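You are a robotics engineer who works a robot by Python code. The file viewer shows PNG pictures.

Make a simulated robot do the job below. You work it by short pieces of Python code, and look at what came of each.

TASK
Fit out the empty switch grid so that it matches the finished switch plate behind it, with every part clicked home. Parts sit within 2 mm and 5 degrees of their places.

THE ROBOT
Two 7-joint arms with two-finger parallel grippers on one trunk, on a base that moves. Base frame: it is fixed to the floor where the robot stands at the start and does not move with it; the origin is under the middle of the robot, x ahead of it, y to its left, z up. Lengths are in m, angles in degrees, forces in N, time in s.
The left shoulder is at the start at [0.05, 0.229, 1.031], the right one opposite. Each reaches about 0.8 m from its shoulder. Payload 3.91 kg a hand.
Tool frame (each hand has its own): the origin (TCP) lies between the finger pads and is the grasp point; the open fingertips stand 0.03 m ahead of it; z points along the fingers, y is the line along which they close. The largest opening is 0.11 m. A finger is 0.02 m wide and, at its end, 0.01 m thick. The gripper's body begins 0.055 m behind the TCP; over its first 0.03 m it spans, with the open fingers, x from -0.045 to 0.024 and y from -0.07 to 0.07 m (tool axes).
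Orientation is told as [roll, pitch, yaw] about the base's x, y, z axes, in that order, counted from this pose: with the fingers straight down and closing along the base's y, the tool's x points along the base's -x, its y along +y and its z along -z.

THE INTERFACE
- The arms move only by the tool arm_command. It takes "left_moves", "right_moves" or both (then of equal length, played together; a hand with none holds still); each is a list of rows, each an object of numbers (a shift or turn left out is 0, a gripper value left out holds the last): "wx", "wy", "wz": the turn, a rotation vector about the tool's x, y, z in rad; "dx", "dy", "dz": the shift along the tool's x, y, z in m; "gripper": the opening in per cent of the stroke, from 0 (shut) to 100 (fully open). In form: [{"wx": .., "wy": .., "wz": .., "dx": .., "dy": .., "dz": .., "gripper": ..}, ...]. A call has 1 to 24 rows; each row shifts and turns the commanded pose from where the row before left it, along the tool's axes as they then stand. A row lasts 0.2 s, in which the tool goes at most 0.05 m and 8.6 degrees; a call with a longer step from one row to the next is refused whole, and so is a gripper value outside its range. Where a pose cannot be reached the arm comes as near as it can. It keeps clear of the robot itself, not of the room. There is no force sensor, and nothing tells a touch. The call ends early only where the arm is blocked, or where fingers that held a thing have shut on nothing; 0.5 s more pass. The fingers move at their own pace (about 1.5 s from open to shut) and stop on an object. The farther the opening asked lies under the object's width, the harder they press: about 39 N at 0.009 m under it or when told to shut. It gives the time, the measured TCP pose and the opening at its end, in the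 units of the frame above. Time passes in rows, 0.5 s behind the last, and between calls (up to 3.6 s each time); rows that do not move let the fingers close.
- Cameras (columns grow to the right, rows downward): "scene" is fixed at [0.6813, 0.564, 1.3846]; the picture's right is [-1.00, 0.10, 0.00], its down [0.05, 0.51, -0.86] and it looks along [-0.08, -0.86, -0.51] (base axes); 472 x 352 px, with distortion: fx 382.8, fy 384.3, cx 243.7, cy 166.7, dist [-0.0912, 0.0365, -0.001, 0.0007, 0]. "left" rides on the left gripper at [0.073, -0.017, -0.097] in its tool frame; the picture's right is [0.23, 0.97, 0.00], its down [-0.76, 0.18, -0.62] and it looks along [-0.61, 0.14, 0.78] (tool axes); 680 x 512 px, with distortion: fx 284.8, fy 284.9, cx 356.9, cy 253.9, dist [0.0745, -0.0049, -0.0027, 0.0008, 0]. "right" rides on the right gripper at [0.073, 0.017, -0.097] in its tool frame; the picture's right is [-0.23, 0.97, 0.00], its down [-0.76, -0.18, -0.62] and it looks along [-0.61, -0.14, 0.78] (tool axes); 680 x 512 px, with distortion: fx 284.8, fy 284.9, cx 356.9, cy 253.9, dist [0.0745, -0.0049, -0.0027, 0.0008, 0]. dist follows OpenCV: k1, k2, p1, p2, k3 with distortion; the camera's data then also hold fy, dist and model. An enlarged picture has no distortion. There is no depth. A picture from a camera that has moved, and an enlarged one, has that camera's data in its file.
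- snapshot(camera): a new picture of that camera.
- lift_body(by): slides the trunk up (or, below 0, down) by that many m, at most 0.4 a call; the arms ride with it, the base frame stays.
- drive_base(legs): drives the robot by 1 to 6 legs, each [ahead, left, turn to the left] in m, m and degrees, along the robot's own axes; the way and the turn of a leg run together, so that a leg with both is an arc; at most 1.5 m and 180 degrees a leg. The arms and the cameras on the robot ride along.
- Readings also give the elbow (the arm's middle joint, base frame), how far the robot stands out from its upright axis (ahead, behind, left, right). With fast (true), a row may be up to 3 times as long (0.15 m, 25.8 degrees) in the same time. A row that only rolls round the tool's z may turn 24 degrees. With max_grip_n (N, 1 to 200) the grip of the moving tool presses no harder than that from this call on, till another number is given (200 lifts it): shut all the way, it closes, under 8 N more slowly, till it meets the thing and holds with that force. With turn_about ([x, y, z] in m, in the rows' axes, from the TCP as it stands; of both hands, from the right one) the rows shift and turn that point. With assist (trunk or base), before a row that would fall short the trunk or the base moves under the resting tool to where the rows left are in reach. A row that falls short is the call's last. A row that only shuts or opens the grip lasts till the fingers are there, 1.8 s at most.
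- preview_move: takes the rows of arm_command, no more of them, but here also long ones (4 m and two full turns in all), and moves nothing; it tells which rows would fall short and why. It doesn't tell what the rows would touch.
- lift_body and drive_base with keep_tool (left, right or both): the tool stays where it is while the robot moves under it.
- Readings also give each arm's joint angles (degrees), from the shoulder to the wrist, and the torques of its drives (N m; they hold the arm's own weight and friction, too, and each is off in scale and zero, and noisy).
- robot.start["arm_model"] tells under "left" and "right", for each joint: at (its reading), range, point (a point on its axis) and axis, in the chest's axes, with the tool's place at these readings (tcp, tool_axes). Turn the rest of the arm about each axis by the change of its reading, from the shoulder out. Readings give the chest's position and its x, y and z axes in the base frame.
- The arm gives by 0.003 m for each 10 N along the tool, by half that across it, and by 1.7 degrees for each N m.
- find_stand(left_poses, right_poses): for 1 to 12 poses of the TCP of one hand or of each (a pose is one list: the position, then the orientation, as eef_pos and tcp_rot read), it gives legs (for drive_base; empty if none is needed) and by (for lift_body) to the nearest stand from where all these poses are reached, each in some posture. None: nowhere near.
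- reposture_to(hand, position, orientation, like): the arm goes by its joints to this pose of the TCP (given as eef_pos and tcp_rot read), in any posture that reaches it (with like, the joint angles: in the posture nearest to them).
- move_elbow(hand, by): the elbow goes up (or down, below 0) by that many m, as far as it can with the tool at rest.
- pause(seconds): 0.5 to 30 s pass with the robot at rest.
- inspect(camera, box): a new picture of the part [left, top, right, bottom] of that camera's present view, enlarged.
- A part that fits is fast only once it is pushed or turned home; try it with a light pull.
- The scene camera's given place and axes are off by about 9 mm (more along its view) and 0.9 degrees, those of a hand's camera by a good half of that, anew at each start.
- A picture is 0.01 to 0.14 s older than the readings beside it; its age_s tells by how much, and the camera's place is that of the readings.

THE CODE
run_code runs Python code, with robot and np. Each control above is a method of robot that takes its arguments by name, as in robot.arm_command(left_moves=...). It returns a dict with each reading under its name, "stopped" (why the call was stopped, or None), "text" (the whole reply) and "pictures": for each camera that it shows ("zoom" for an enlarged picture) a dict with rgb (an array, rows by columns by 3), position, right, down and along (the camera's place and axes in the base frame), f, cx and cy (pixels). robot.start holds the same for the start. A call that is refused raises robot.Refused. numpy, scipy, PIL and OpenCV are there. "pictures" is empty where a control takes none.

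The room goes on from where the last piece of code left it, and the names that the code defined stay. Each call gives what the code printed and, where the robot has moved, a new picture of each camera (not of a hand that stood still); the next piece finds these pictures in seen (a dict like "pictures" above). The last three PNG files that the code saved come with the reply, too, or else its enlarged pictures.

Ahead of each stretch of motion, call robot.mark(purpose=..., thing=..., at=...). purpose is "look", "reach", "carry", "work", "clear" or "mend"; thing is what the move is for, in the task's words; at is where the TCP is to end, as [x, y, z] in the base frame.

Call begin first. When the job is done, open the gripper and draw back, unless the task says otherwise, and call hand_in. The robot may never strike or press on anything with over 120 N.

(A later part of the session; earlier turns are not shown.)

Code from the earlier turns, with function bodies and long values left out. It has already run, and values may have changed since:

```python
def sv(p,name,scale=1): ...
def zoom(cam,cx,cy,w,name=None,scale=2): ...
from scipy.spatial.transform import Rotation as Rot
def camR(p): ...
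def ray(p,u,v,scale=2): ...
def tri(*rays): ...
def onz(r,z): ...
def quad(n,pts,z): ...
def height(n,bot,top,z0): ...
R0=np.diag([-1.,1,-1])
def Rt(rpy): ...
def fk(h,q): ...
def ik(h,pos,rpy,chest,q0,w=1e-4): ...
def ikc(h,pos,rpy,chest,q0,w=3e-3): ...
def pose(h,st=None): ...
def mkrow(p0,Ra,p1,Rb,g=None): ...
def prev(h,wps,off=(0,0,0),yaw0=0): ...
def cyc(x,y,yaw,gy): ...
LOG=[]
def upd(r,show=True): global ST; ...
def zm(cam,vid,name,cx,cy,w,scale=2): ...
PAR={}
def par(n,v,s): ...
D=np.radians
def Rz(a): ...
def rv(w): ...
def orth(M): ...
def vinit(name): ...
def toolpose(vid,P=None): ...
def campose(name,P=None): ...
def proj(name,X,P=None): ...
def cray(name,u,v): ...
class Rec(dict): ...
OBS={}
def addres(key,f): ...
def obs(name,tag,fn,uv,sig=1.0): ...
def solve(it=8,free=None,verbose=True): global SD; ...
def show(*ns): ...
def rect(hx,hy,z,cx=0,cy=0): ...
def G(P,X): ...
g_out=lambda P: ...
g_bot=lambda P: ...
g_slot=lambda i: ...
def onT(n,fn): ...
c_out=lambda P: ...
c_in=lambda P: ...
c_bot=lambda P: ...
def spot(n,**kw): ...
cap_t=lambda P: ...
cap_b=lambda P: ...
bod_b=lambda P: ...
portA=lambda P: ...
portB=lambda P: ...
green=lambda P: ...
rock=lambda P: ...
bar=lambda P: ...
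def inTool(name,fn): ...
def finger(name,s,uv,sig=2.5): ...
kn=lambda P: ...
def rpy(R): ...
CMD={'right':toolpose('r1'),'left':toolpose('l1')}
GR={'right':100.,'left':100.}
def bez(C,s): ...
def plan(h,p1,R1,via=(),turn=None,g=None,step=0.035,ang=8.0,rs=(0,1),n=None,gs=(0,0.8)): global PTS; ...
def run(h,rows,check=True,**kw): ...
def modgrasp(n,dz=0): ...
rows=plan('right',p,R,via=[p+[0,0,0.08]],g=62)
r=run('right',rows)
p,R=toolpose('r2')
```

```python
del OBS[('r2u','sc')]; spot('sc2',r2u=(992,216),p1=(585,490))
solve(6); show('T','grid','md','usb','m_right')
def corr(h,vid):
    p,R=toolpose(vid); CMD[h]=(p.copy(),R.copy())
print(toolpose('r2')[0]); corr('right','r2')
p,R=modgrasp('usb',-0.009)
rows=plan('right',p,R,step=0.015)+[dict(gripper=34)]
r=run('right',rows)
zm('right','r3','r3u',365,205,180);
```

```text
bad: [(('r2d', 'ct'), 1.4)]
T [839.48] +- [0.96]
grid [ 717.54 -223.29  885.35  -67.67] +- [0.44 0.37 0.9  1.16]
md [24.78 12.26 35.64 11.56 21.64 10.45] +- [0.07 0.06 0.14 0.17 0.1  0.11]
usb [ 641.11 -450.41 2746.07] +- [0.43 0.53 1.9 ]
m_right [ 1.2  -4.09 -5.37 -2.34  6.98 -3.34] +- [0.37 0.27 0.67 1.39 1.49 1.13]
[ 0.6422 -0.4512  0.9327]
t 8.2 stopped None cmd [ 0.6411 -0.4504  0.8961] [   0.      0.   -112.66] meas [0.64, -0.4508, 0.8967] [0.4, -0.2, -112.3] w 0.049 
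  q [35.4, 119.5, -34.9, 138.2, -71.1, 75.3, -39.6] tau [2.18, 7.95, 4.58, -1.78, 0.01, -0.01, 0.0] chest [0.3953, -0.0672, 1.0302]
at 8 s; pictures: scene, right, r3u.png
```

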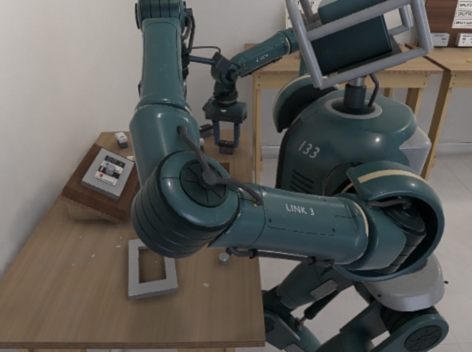

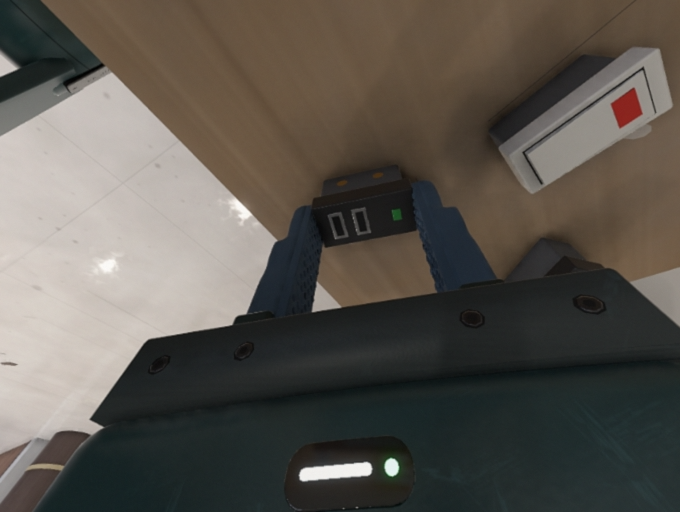

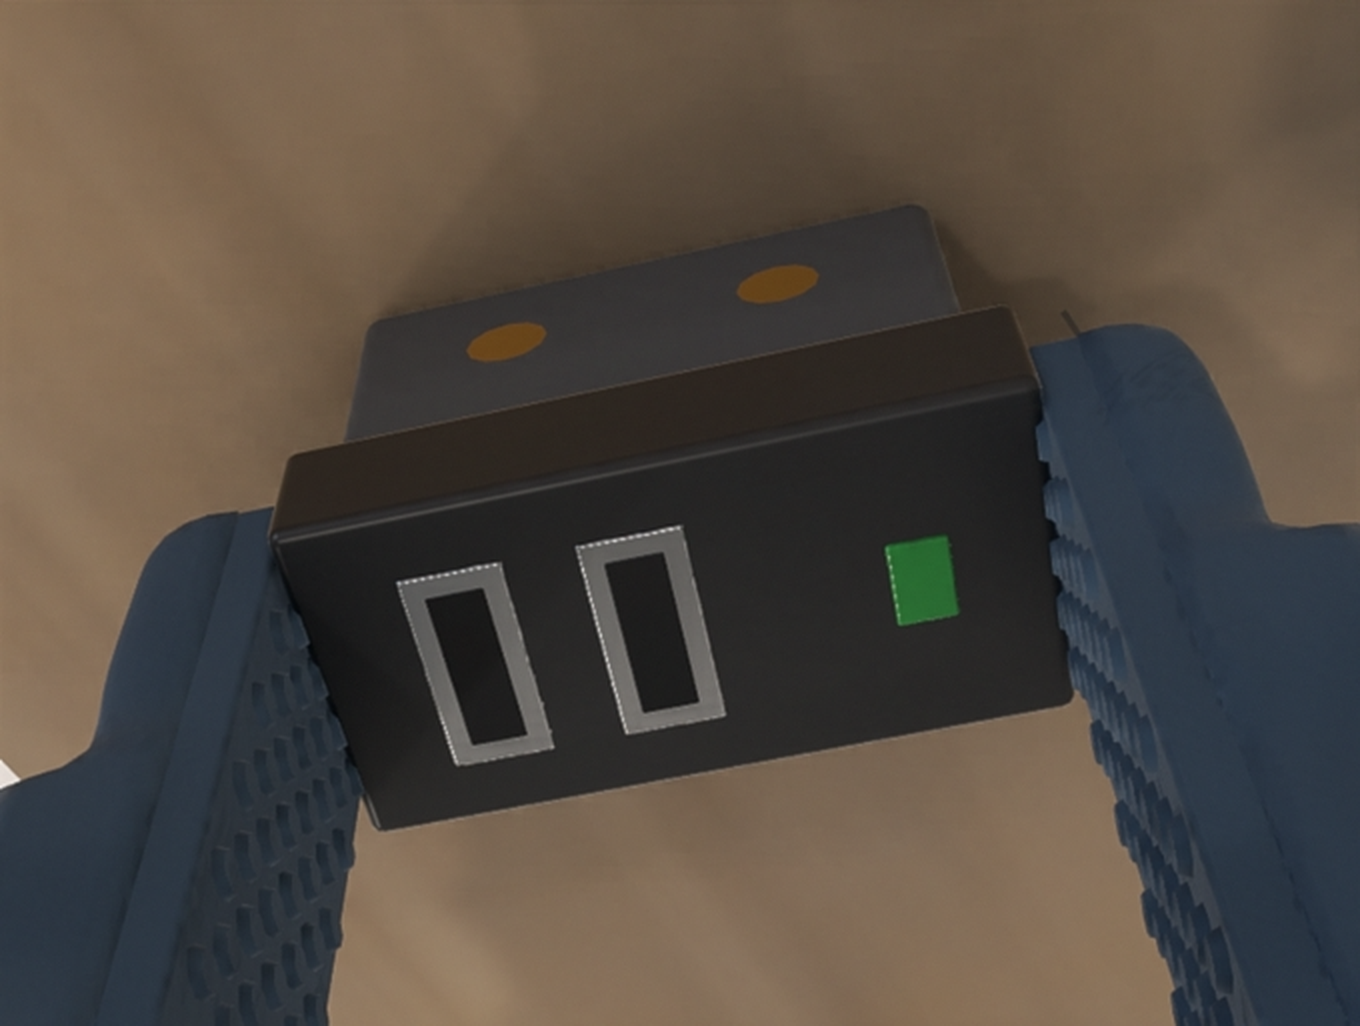

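```python
RTM=R0.T@Rz(D(270))
def hpose(n,P=None): P=P or PAR; return P[n][:3],rv(P[n][3:])@RTM
def held(name,n,fn):
    if n not in PAR: par(n,[0,0,0.0566,0,0,0],[.002,.0005,.002,D(1),D(1.5),D(.5)])
    vinit(name)
    def f(P): t,R=hpose(n,P); return fn(P)@R.T+t
    return inTool(name,f)
def hobs(name,n,**kw):
    F=dict(ct=(cap_t,3),cb=(cap_b,3),bb=(bod_b,3),A=(portA,1.5),B=(portB,1.5),g=(green,1.5),r=(rock,1.5),b=(bar,1.5))
    for k,q in kw.items(): obs(name,(n,k),held(name,n,F[k][0]),q,F[k][1])
hobs('r3u','h3',ct=[(1040,374),(1076,703),(377,833),(269,537)],cb=[(1010,303),None,None,(288,457)],bb=[(925,202),None,None,(368,324)],A=[(500,563),(554,749),(456,766),(397,582)],B=[(681,526),(725,715),(627,734),(575,546)],g=[(948,536),(959,614),(899,626),(885,547)])
solve(4); show('h3','md','m_right')
def slotpose(i,n,dz):
    # tool pose that puts the held module's underside dz above the grid's face at slot i
    t,Rm=hpose(n); R=Rz(PAR['grid'][3])@Rm.T
    return G(PAR,[0,(i-1.5)*PAR['gd'][4],dz])-R@t,R
p,R=slotpose(0,'h3',0.008); print(p,rpy(R))
p0=CMD['right'][0]
rows=plan('right',p,R,via=[p0+[0,0,0.14],p+[0,-0.02,0.05]],turn=-161,rs=(0.04,0.97),ang=8.3); print(len(rows)); print(PTS)
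print(robot.preview_move(right_moves=rows)['text'])
```

```text
bad: [(('r2d', 'ct'), 1.4)]
h3 [-0.21 -0.07 56.58  5.8  -0.31  5.22] +- [0.39 0.15 0.74 4.15 5.11 2.75]
md [24.78 12.26 35.62 11.5  21.66 10.45] +- [0.06 0.05 0.14 0.15 0.09 0.1 ]
m_right [ 1.19 -4.12 -5.38 -2.48  7.11 -3.46] +- [0.35 0.27 0.63 1.38 1.48 1.12]
[ 0.7152 -0.2615  0.9499] [ 0.3325  0.0166 86.4249]
21
[[   0.6415   -0.4495    0.9129 -113.0154]
 [   0.6428   -0.4465    0.9298 -121.3097]
 [   0.6449   -0.4416    0.9444 -129.6041]
 [   0.6478   -0.4349    0.957  -137.8985]
 [   0.6514   -0.4268    0.9675 -146.1928]
 [   0.6554   -0.4173    0.9761 -154.4872]
 [   0.66     -0.4067    0.983  -162.7816]
 [   0.6648   -0.3953    0.9881 -171.0759]
 [   0.6699   -0.3831    0.9917 -179.3703]
 [   0.6752   -0.3705    0.9937  172.3353]
 [   0.6805   -0.3577    0.9944  164.0408]
 [   0.6858   -0.3448    0.9939  155.7464]
 [   0.691    -0.3321    0.9922  147.452 ]
 [   0.6959   -0.3197    0.9894  139.1576]
 [   0.7004   -0.3079    0.9857  130.8632]
 [   0.7045   -0.297     0.9812  122.5688]
 [   0.7081   -0.287     0.976   114.2744]
 [   0.7111   -0.2783    0.9701  105.9801]
 [   0.7133   -0.2709    0.9637   97.6858]
 [   0.7147   -0.2653    0.9569   89.3916]
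 [   0.7152   -0.2615    0.9499   86.4249]]
every row is in reach
at 8 s; pictures: scene
```

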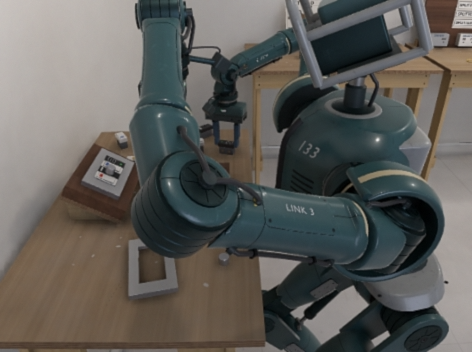

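```python
robot.mark(purpose='carry',thing='USB module to the switch grid',at=slotpose(0,'h3',-0.024)[0].round(4).tolist())
r=run('right',rows,check=False)
zm('right','r4','r4u',365,205,180); zm('right','r4','r4g',365,215,260);
```

```text
t 12.9 stopped None cmd [ 0.7152 -0.2615  0.9499] [ 0.33  0.02 86.42] meas [0.7142, -0.2604, 0.9507] [0.3, 0.3, 86.6] w 0.049 
  q [-22.9, 139.1, 38.5, 130.0, -50.9, 67.3, 151.3] tau [7.7, 2.9, 3.77, -3.03, 0.04, 0.0, -0.05] chest [0.395, -0.0655, 1.0297]
at 13 s; pictures: scene, right, r4u.png, r4g.png
```

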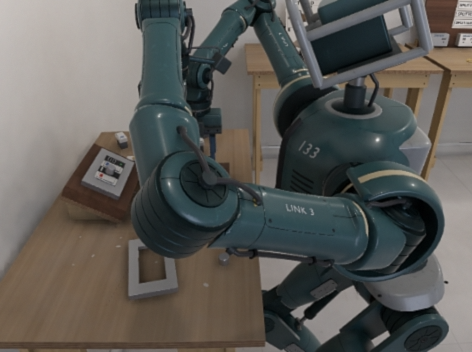

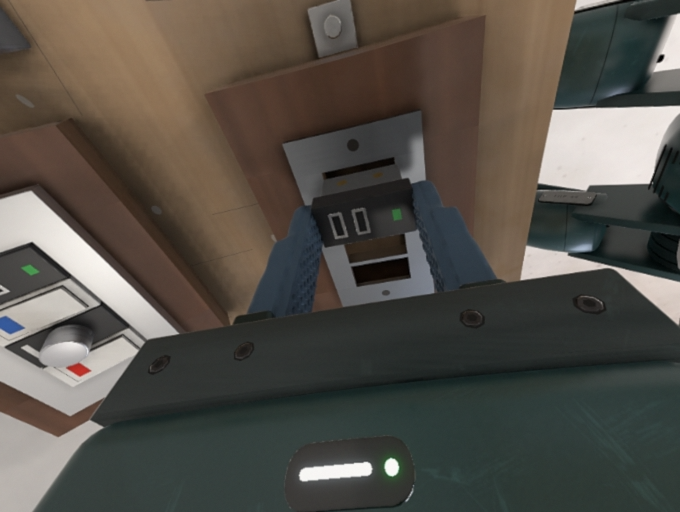

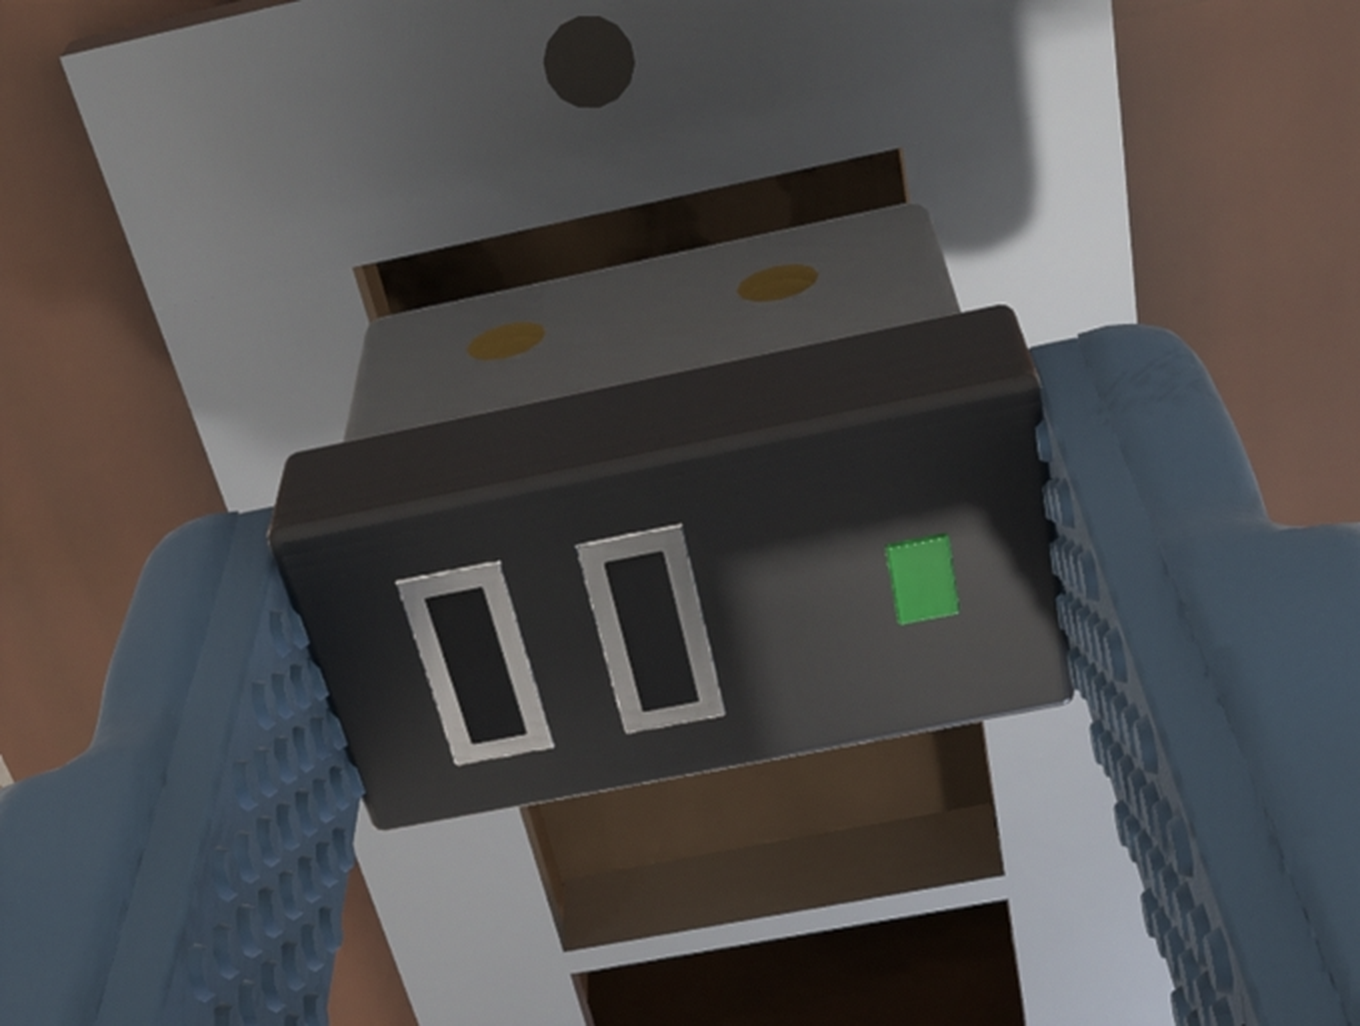

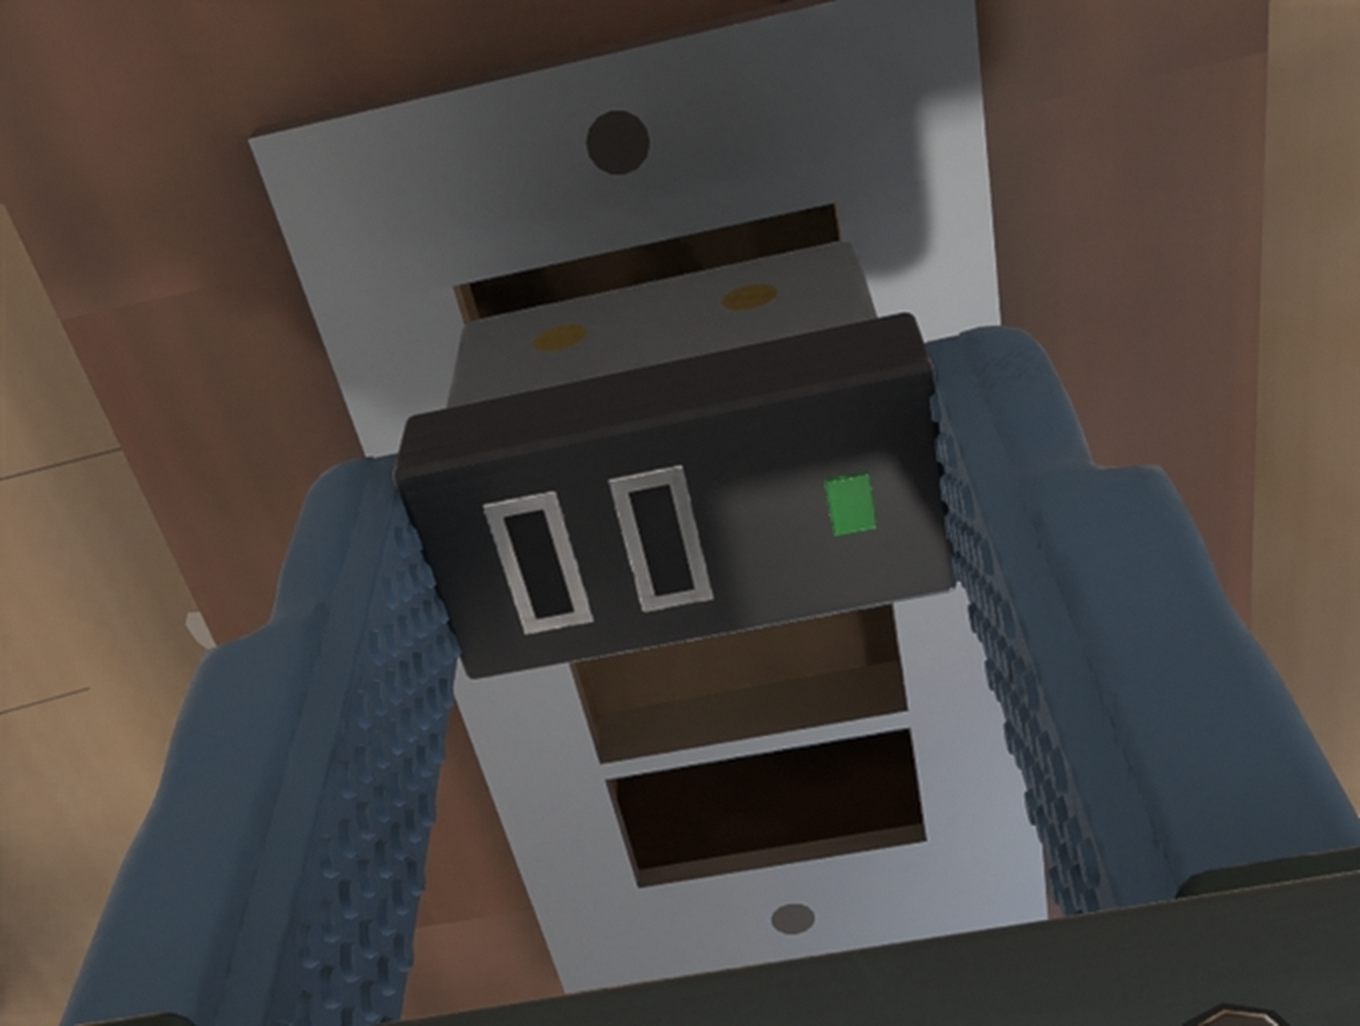

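```python
obs('r4u','o',g_out,[None,None,None,(61,58)]);obs('r4u',0,g_slot(0),[(903,148),None,None,(353,267)]);obs('r4u',2,g_slot(2),[None,(1005,875),(563,951),None]);obs('r4u',3,g_slot(3),[(1009,900),None,None,(570,974)])
obs('r4g','o',g_out,[None,None,None,(249,139)]);obs('r4g',0,g_slot(0),[(837,203),None,None,(453,286)]);obs('r4g',2,g_slot(2),[None,(909,711),(600,764),None]);obs('r4g',3,g_slot(3),[(911,728),(927,840),(638,887),(605,780)])
par('gh',[.06],.003); g_hole=lambda P:G(P,[[0,-P['gh'][0],0.0001],[0,P['gh'][0],0.0001]])
obs('r4g','h',g_hole,[(618,142),(793,919)]);obs('r4u','h',g_hole,[(589,61),None]);obs('r1g','h',g_hole,[(174,654),(1102,490)]);obs('grid','h',g_hole,[(517,120),(463,519)]);obs('l1g','h',g_hole,[None,(1035,225)])
spot('sg',r4g=(90,689),l1g=(967,782))
solve(5); show('grid','gd','md','m_right','h3','v_r4')
def rel(vid,n,i):
    p,R=toolpose(vid); t,Rm=hpose(n); Rg=Rz(PAR['grid'][3])
    d=Rg.T@(p+R@t-G(PAR,[0,(i-1.5)*PAR['gd'][4],0])); a=Rot.from_matrix(Rg.T@R@Rm).as_rotvec(degrees=True)
    print('underside in slot frame mm',(d*1000).round(2),'rot',a.round(2),'tool',p,rpy(R).round(2)); return d,a
rel('r4','h3',0)
zm('left','l4','l4g',110,60,220); zm('right','r4','r4m',90,300,200);
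```

```text
bad: [(('r2d', 'ct'), 1.4)]
grid [ 717.6  -223.34  885.45  -67.54] +- [0.35 0.31 0.73 1.07]
gd [38.94 69.89 22.17 11.16 25.38  3.93] +- [0.07 0.11 0.04 0.03 0.04 0.21]
md [24.77 12.26 35.59 11.5  21.65 10.45] +- [0.06 0.05 0.13 0.15 0.09 0.1 ]
m_right [ 1.26 -4.12 -5.33 -2.53  6.51 -3.41] +- [0.3  0.23 0.59 1.2  1.27 1.05]
h3 [-0.21 -0.06 56.53  5.74 -0.78  5.28] +- [0.35 0.14 0.68 4.11 5.08 2.74]
v_r4 [ 0.03  0.09 -0.22  0.5   0.14 -0.14] +- [0.34 0.41 0.36 1.42 1.39 1.01]
underside in slot frame mm [-1.16  0.73  8.28] rot [-0.28 -0.04  0.2 ] tool [ 0.7141 -0.2604  0.9503] [ 0.29  0.33 86.64]
at 13 s; pictures: l4g.png, r4m.png
```

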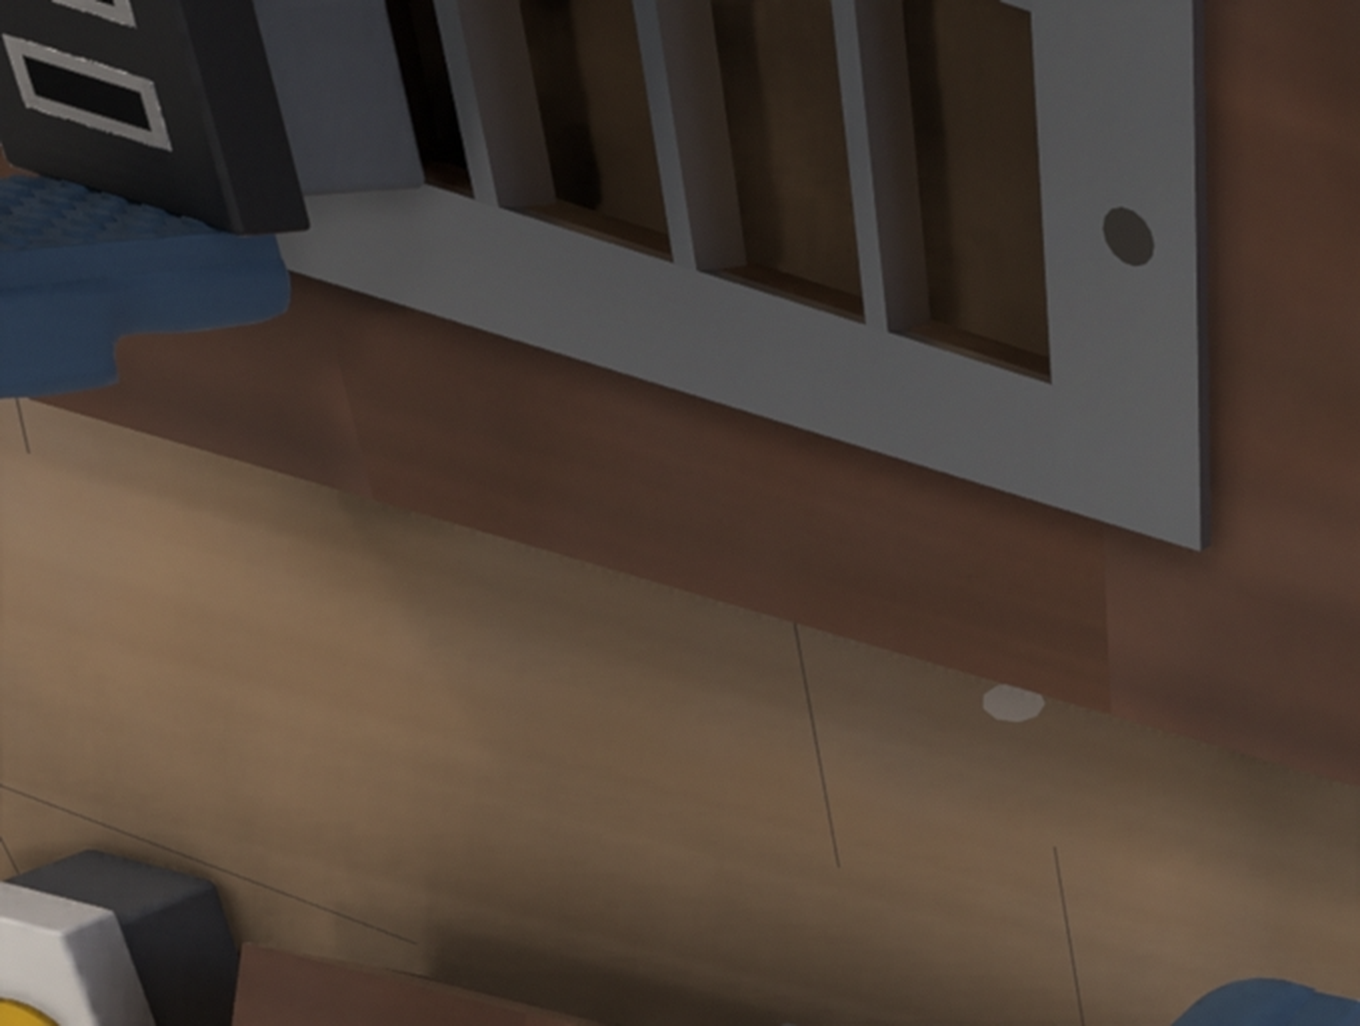

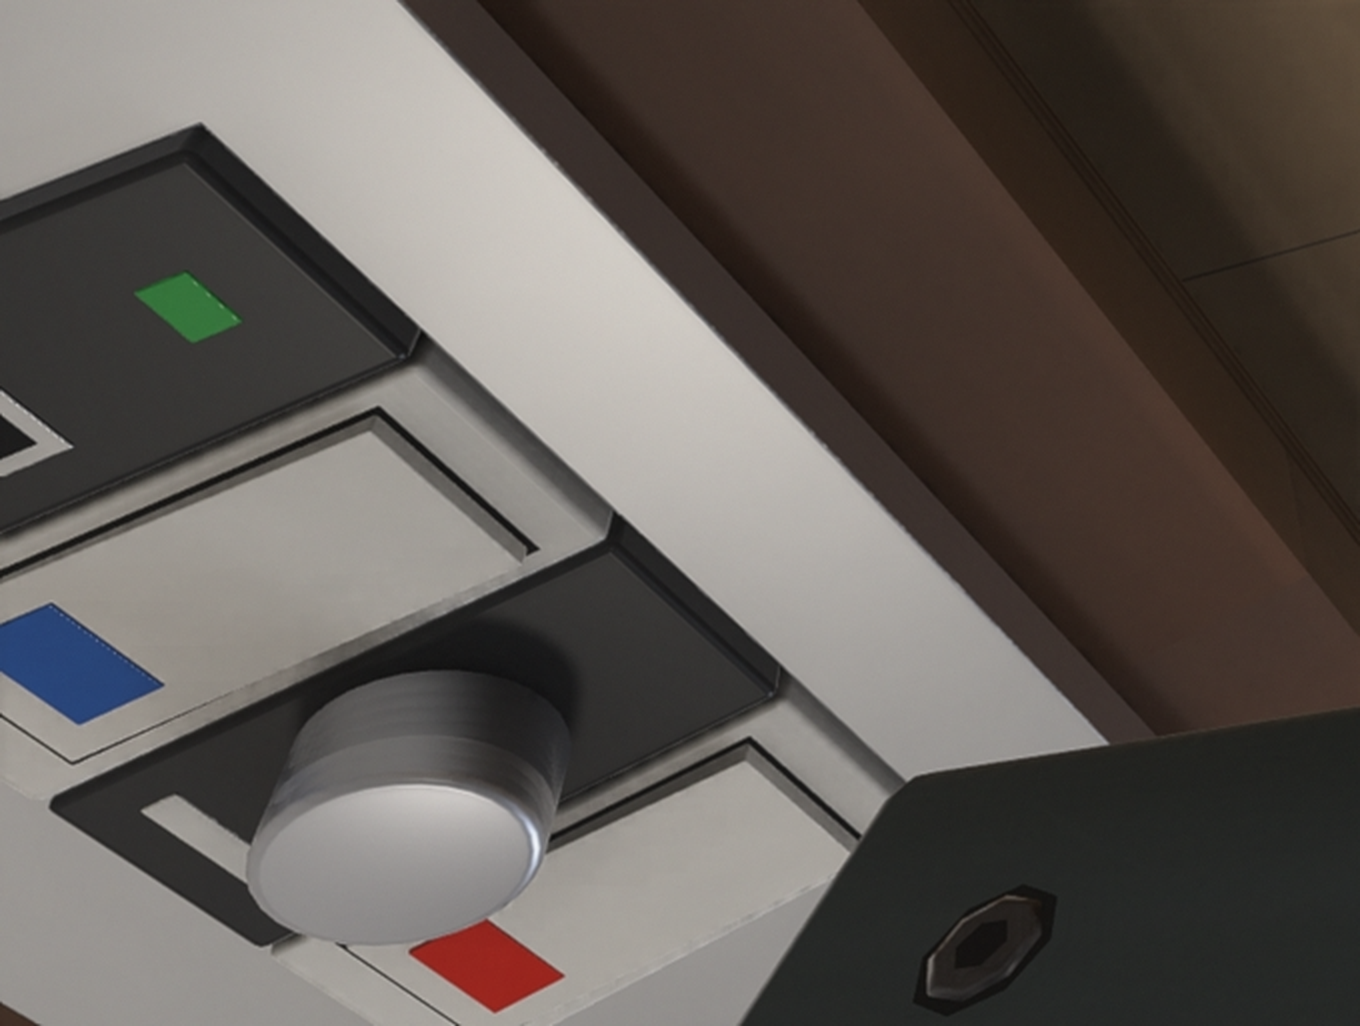

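```python
def lgrid(name,dx=0,dy=0,slots=(0,1,2,3)):
    Q=[[None,None,(474,197),None],[None,None,(673,262),(498,206)],[None,None,(865,323),(696,269)],[None,(1031,12),(1052,383),(889,331)]]
    for i in slots: obs(name,i,g_slot(i),Q[i])
    obs(name,'o',g_out,[None,None,(1202,550),None]);obs(name,'h',g_hole,[None,(1128,236)])
lgrid('l4g'); spot('se',l4g=(839,867)); spot('sg',l4g=(1055,847))
FT=dict(ct=(cap_t,3),cb=(cap_b,3),bb=(bod_b,3),A=(portA,1.5),B=(portB,1.5),g=(green,1.5),r=(rock,1.5),b=(bar,1.5))
def xobs(name,rname,n,**kw):
    for k,q in kw.items(): obs(name,(n,k),held(rname,n,FT[k][0]),q,FT[k][1])
xobs('l4g','r4u','h3',A=[(2,33),(154,80),(173,151),(21,107)],ct=[None,None,(238,236),None],cb=[None,None,(310,231),None],bb=[None,None,(425,186),None])
hobs('r4u','h3',ct=[(1040,374),(1076,703),(377,833),(269,537)],cb=[(1010,302),None,None,(288,456)],bb=[(925,201),None,None,(368,323)],A=[(500,562),(554,748),(456,765),(396,581)],B=[(681,525),(725,714),(627,733),(575,545)],g=[(948,535),(959,613),(899,625),(885,546)])
solve(4); show('md','h3','m_right'); rel('r4','h3',0)
```

```text
bad: [(('r2d', 'ct'), 1.4)]
md [24.77 12.26 35.6  11.44 21.66 10.41] +- [0.05 0.05 0.13 0.14 0.08 0.09]
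h3 [-0.04 -0.1  56.55  7.75  3.4   6.7 ] +- [0.3  0.11 0.63 3.01 3.5  2.03]
m_right [ 1.28 -4.11 -5.38 -2.54  6.56 -3.29] +- [0.3  0.23 0.58 1.16 1.26 1.01]
underside in slot frame mm [-1.12  0.56  8.33] rot [-0.54 -0.15  0.13] tool [ 0.7142 -0.2603  0.9503] [ 0.3   0.34 86.62]
at 13 s; pictures: none, as the robot has not moved
```

```python
corr('right','r4'); p,R=slotpose(0,'h3',0.0015)
r=run('right',plan('right',p,R,n=2))
zm('right','r5','r5g',365,205,260); vinit('r5g')
def pg(name):
    print('o',proj(name,g_out(PAR)).round(0).tolist(),'h',proj(name,g_hole(PAR)).round(0).tolist())
    for i in range(4): print(i,proj(name,g_slot(i)(PAR)).round(0).tolist())
```

```text
t 13.5 stopped None cmd [ 0.7154 -0.2615  0.9434] [ 0.44 -0.2  86.5 ] meas [0.7144, -0.2613, 0.943] [0.2, -0.1, 86.6] w 0.049 
  q [-23.6, 138.7, 37.6, 130.6, -52.0, 65.9, 151.3] tau [7.74, 2.85, 3.67, -2.86, -0.08, 0.02, 0.0] chest [0.3951, -0.0655, 1.0297]
at 14 s; pictures: scene, right, r5g.png
```

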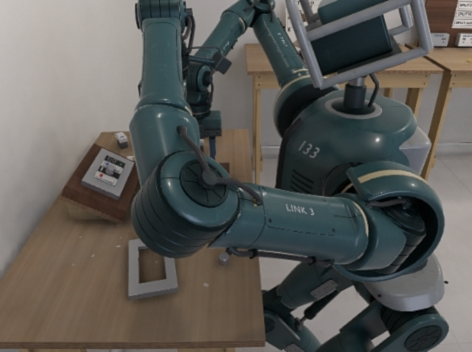

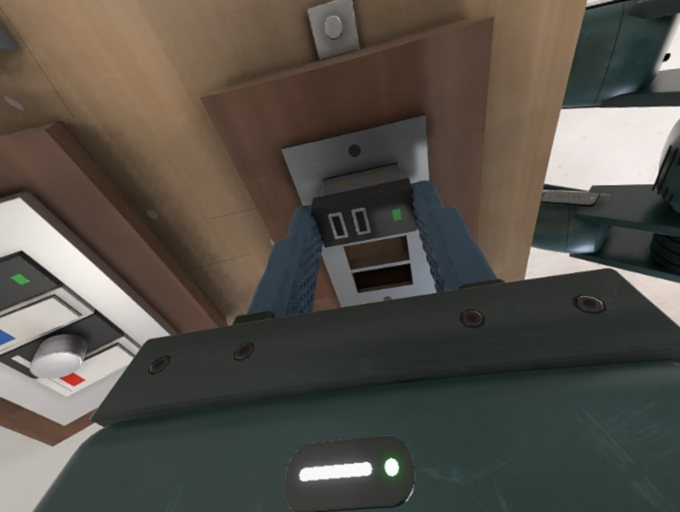

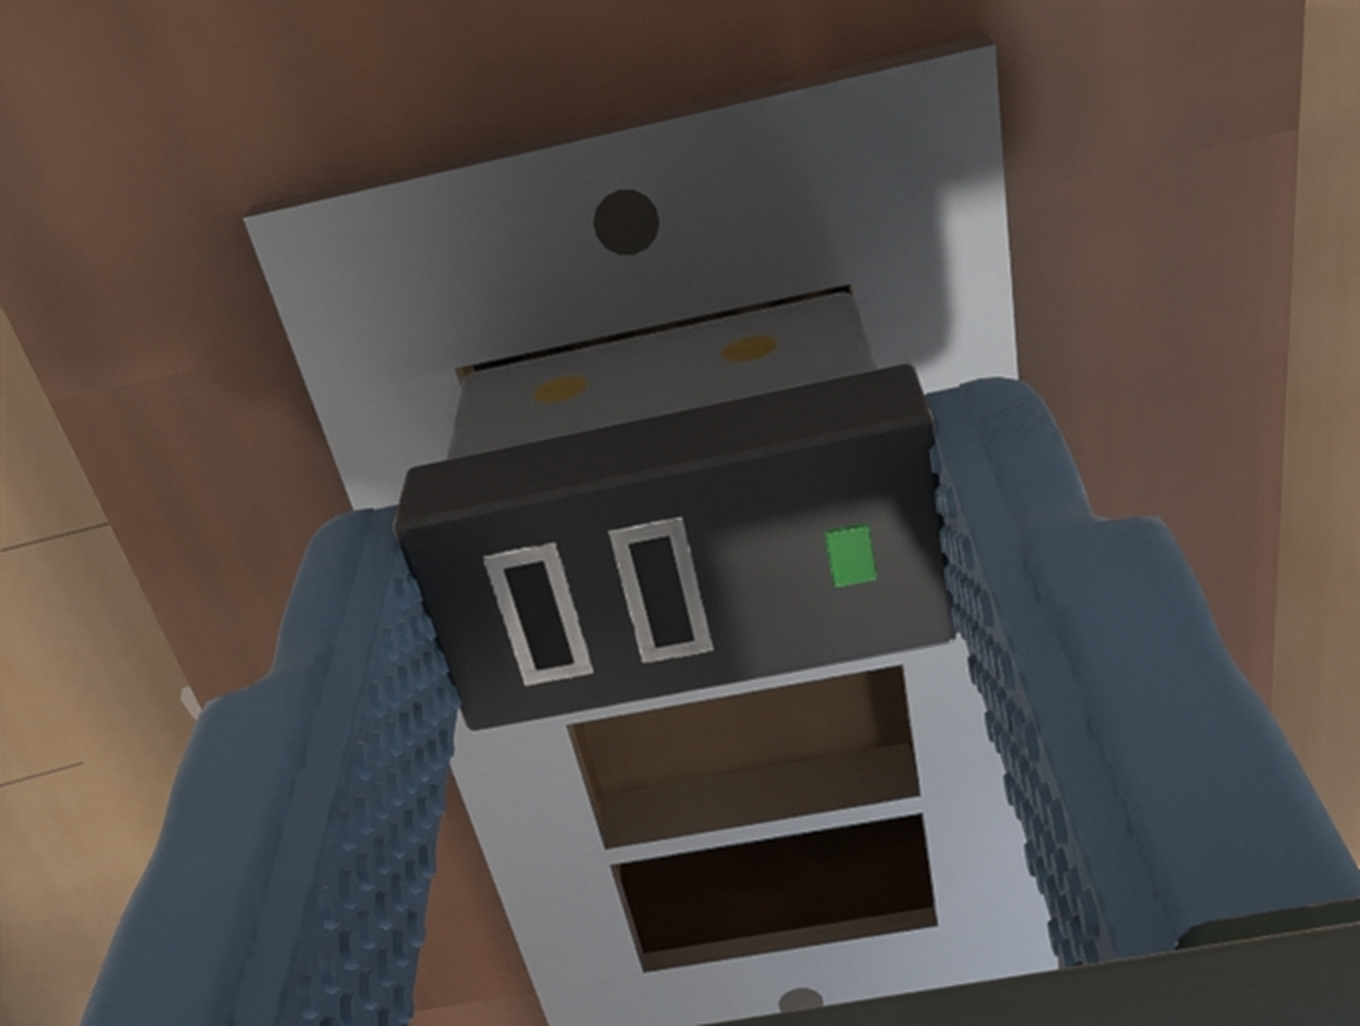

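```python
def gobs(name,o=None,h=None,**kw):
    if o: obs(name,'o',g_out,o)
    if h: obs(name,'h',g_hole,h)
    for k,q in kw.items(): obs(name,int(k[1]),g_slot(int(k[1])),q)
gobs('r5g',o=[(995,44),None,None,(243,218)],h=[(626,222),None],s0=[(851,284),None,None,(455,368)],s2=[(903,665),(921,796),(605,849),(566,725)],s3=[(923,813),(938,926),(644,972),(610,865)])
spot('sg',r5g=(83,763))
solve(3); rel('r5','h3',0)
```

```text
bad: [(('r2d', 'ct'), 1.4)]
underside in slot frame mm [-0.44 -0.12  0.94] rot [-0.05 -0.22  0.18] tool [ 0.7147 -0.2616  0.943 ] [ 0.23 -0.13 86.67]
at 14 s; pictures: none, as the robot has not moved
```

```python
corr('right','r5'); p,R=slotpose(0,'h3',-0.005); p0=CMD['right'][0]
r=run('right',plan('right',p,R,via=[[p[0],p[1],p0[2]]],n=3))
if r['right_eef_pos'][2]-p[2]<0.002:
    p,R=slotpose(0,'h3',-0.0245)
    r=run('right',plan('right',p,R,step=0.005))
zm('right','r6','r6g',365,215,260); vinit('r6g'); zm('left','l6','l6g',110,60,220);
```

```text
t 14.4 stopped None cmd [ 0.7154 -0.2615  0.937 ] [ 0.45 -0.18 86.49] meas [0.7161, -0.2625, 0.938] [0.2, -0.2, 86.6] w 0.049 
  q [-24.2, 138.9, 37.1, 130.8, -52.7, 64.9, 151.5] tau [7.07, 3.9, 3.85, -3.51, -0.09, 0.16, -0.06] chest [0.395, -0.0656, 1.0297]
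t 15.7 stopped None cmd [ 0.7154 -0.2615  0.9175] [ 0.45 -0.18 86.49] meas [0.7148, -0.2635, 0.9222] [0.6, -0.1, 86.6] w 0.049 
  q [-26.0, 140.0, 35.8, 131.7, -54.8, 62.1, 152.6] tau [4.86, 3.81, 2.41, -2.38, -0.53, -0.55, -0.04] chest [0.3953, -0.0649, 1.0295]
at 16 s; pictures: scene, right, r6g.png, l6g.png
```

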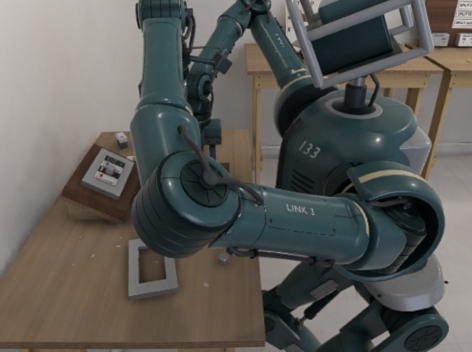

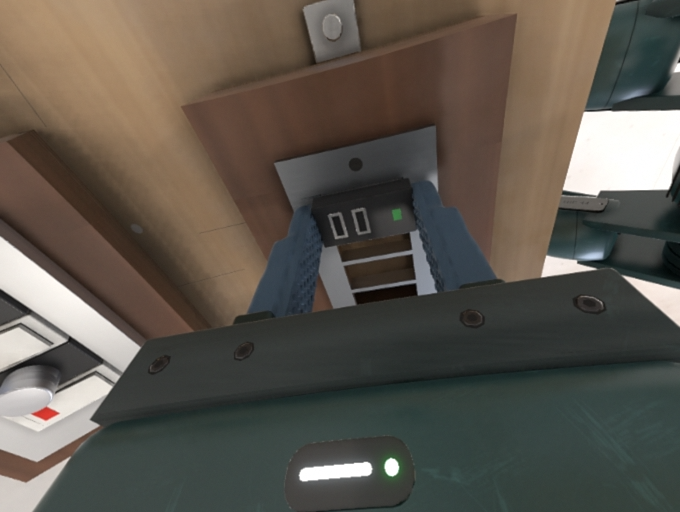

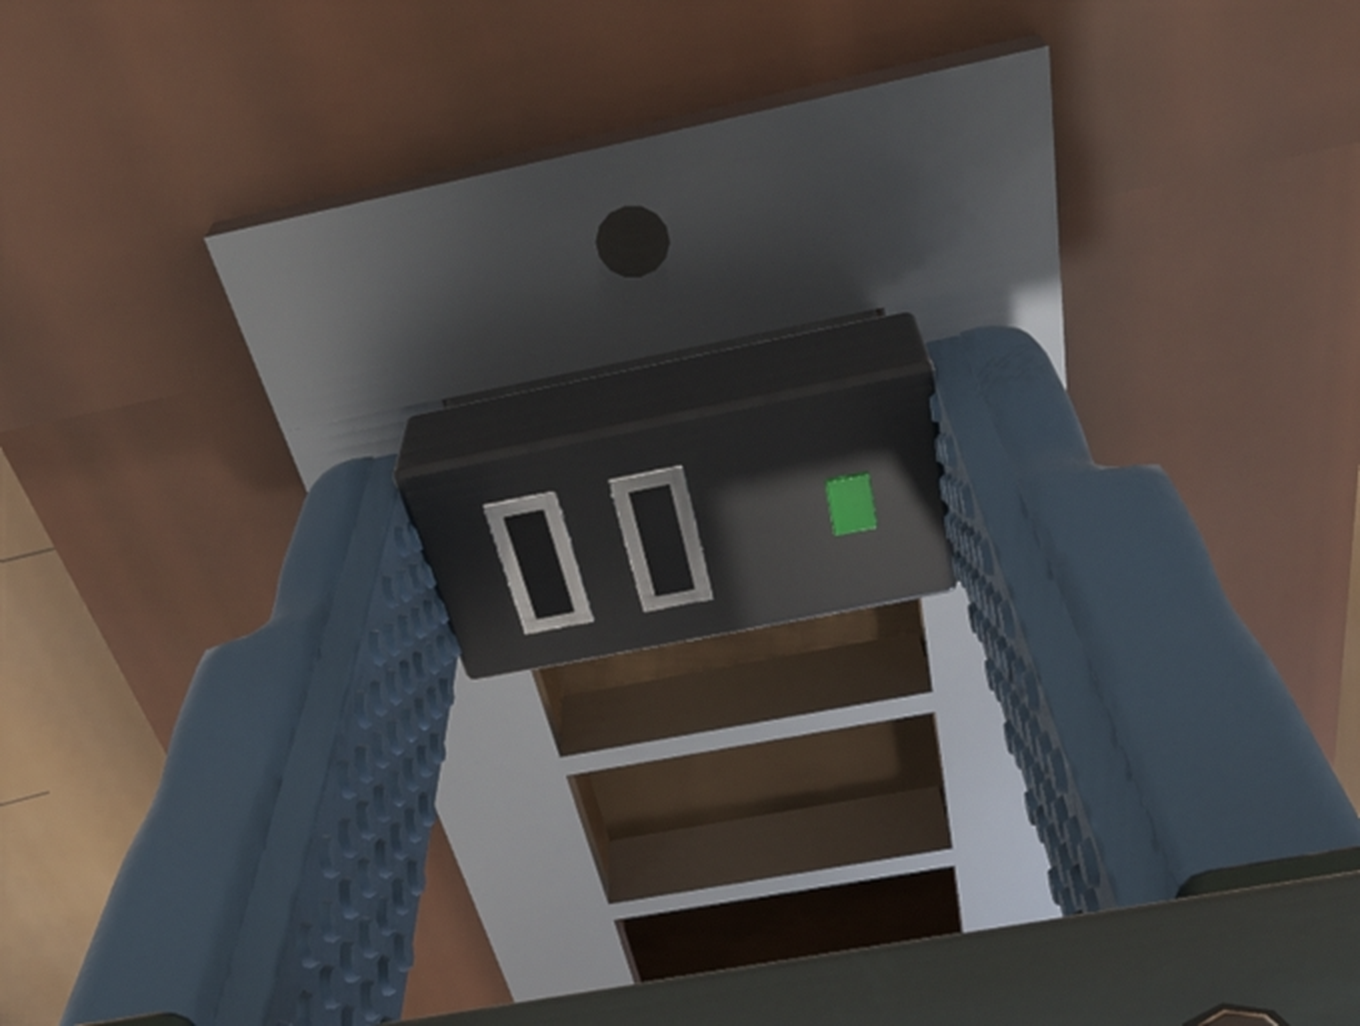

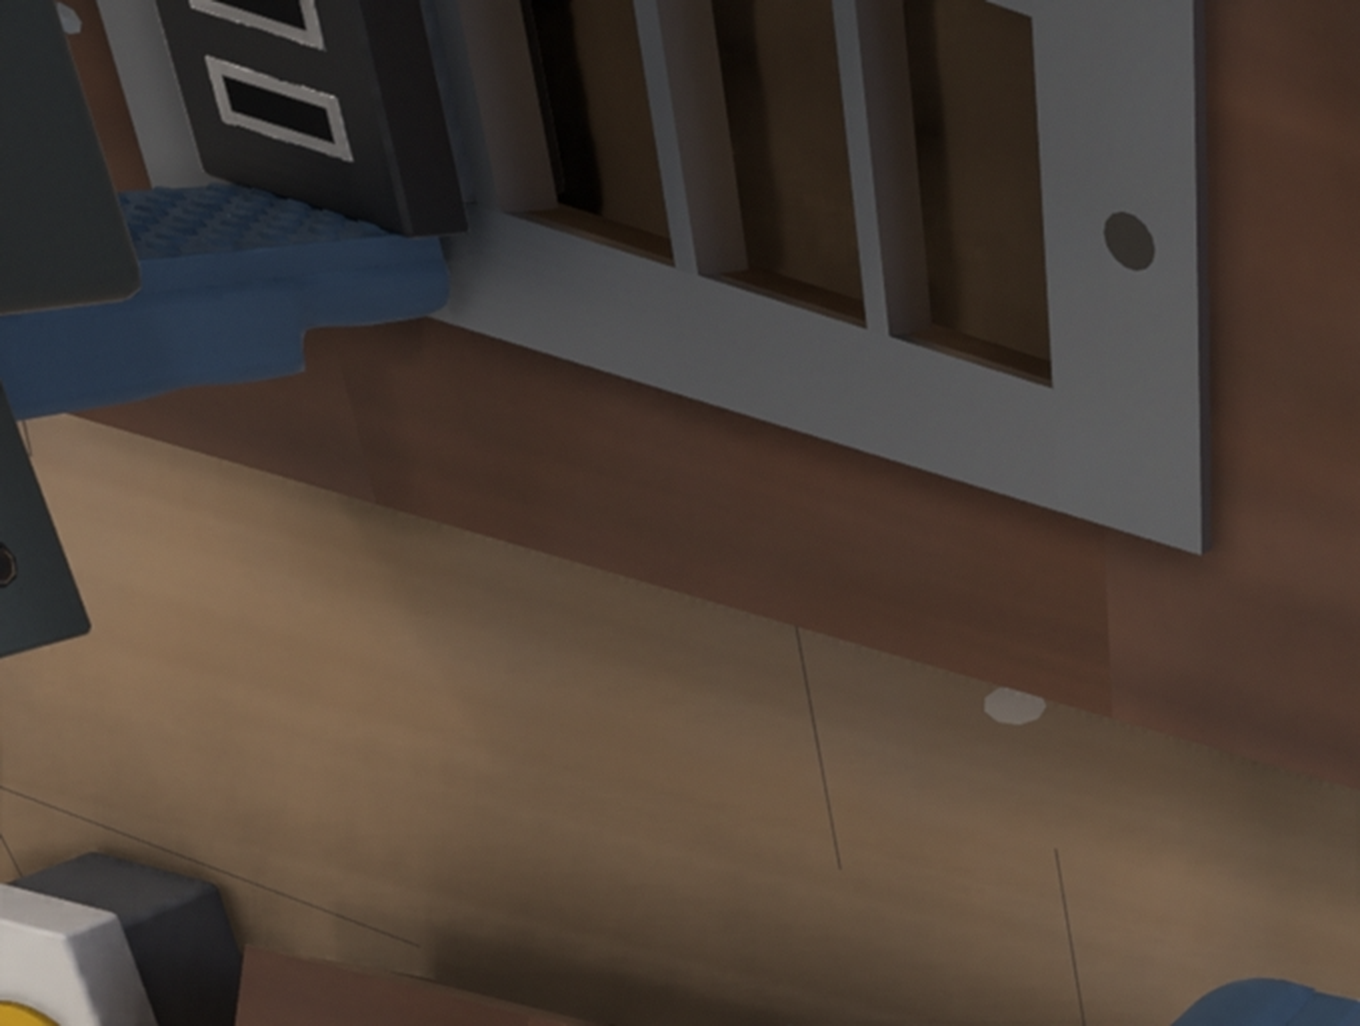

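```python
gobs('r6g',o=[(1048,45),None,None,(205,238)],h=[(632,241),None],s0=[(884,308),None,None,(442,400)],s1=[None,(933,692),(560,756),None],s2=[(935,712),(952,848),(610,903),(566,776)],s3=[(955,866),None,None,(615,920)])
solve(3); rel('r6','h3',0)
def force(h,a,b):
    q=np.array(b[h+'_joint angles']); p,R,_=fk(h,q); J=[]
    for i in range(7):
        q2=q.copy();q2[i]+=.01; p2,R2,_=fk(h,q2); J.append(np.r_[p2-p,Rot.from_matrix(R2@R.T).as_rotvec()]/D(.01))
    J=np.array(J); dt=np.array(b[h+'_joint torques'])-np.array(a[h+'_joint torques']); w=1/np.array([.4,.4,.3,.3,.08,.08,.08])
    A=np.r_[J*w[:,None],np.c_[np.zeros((3,3)),np.eye(3)/0.15]]
    return -np.linalg.lstsq(A,np.r_[dt*w,0,0,0],rcond=None)[0].round(2)
FREE=LOG[-3]; print('force on tool',force('right',FREE,LOG[-1]))
```

```text
bad: [(('r2d', 'ct'), 1.4)]
underside in slot frame mm [  0.26   0.07 -19.99] rot [-0.16 -0.05  0.11] tool [ 0.7155 -0.2615  0.9222] [ 0.42 -0.03 86.6 ]
force on tool [-3.67 -1.99 11.15  0.11 -0.01 -0.05]
at 16 s; pictures: none, as the robot has not moved
```

```python
robot.mark(purpose='work',thing='USB module, click home',at=slotpose(0,'h3',-0.0242)[0].round(4).tolist())
p,R=slotpose(0,'h3',-0.0295)
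r=run('right',plan('right',p,R,n=2)); print(force('right',FREE,r))
zm('right','r7','r7g',365,215,260); vinit('r7g')
```

```text
t 16.4 stopped None cmd [ 0.7153 -0.2617  0.9126] [ 0.47 -0.19 86.49] meas [0.7144, -0.2619, 0.9181] [0.3, -0.1, 86.5] w 0.049 
  q [-28.3, 138.4, 37.6, 132.0, -57.2, 63.0, 154.4] tau [4.26, 3.37, 2.3, -1.89, -0.79, -0.61, 0.0] chest [0.395, -0.066, 1.0309]
[-4.04 -1.99 13.72  0.13  0.14 -0.06]
at 16 s; pictures: scene, right, r7g.png
```

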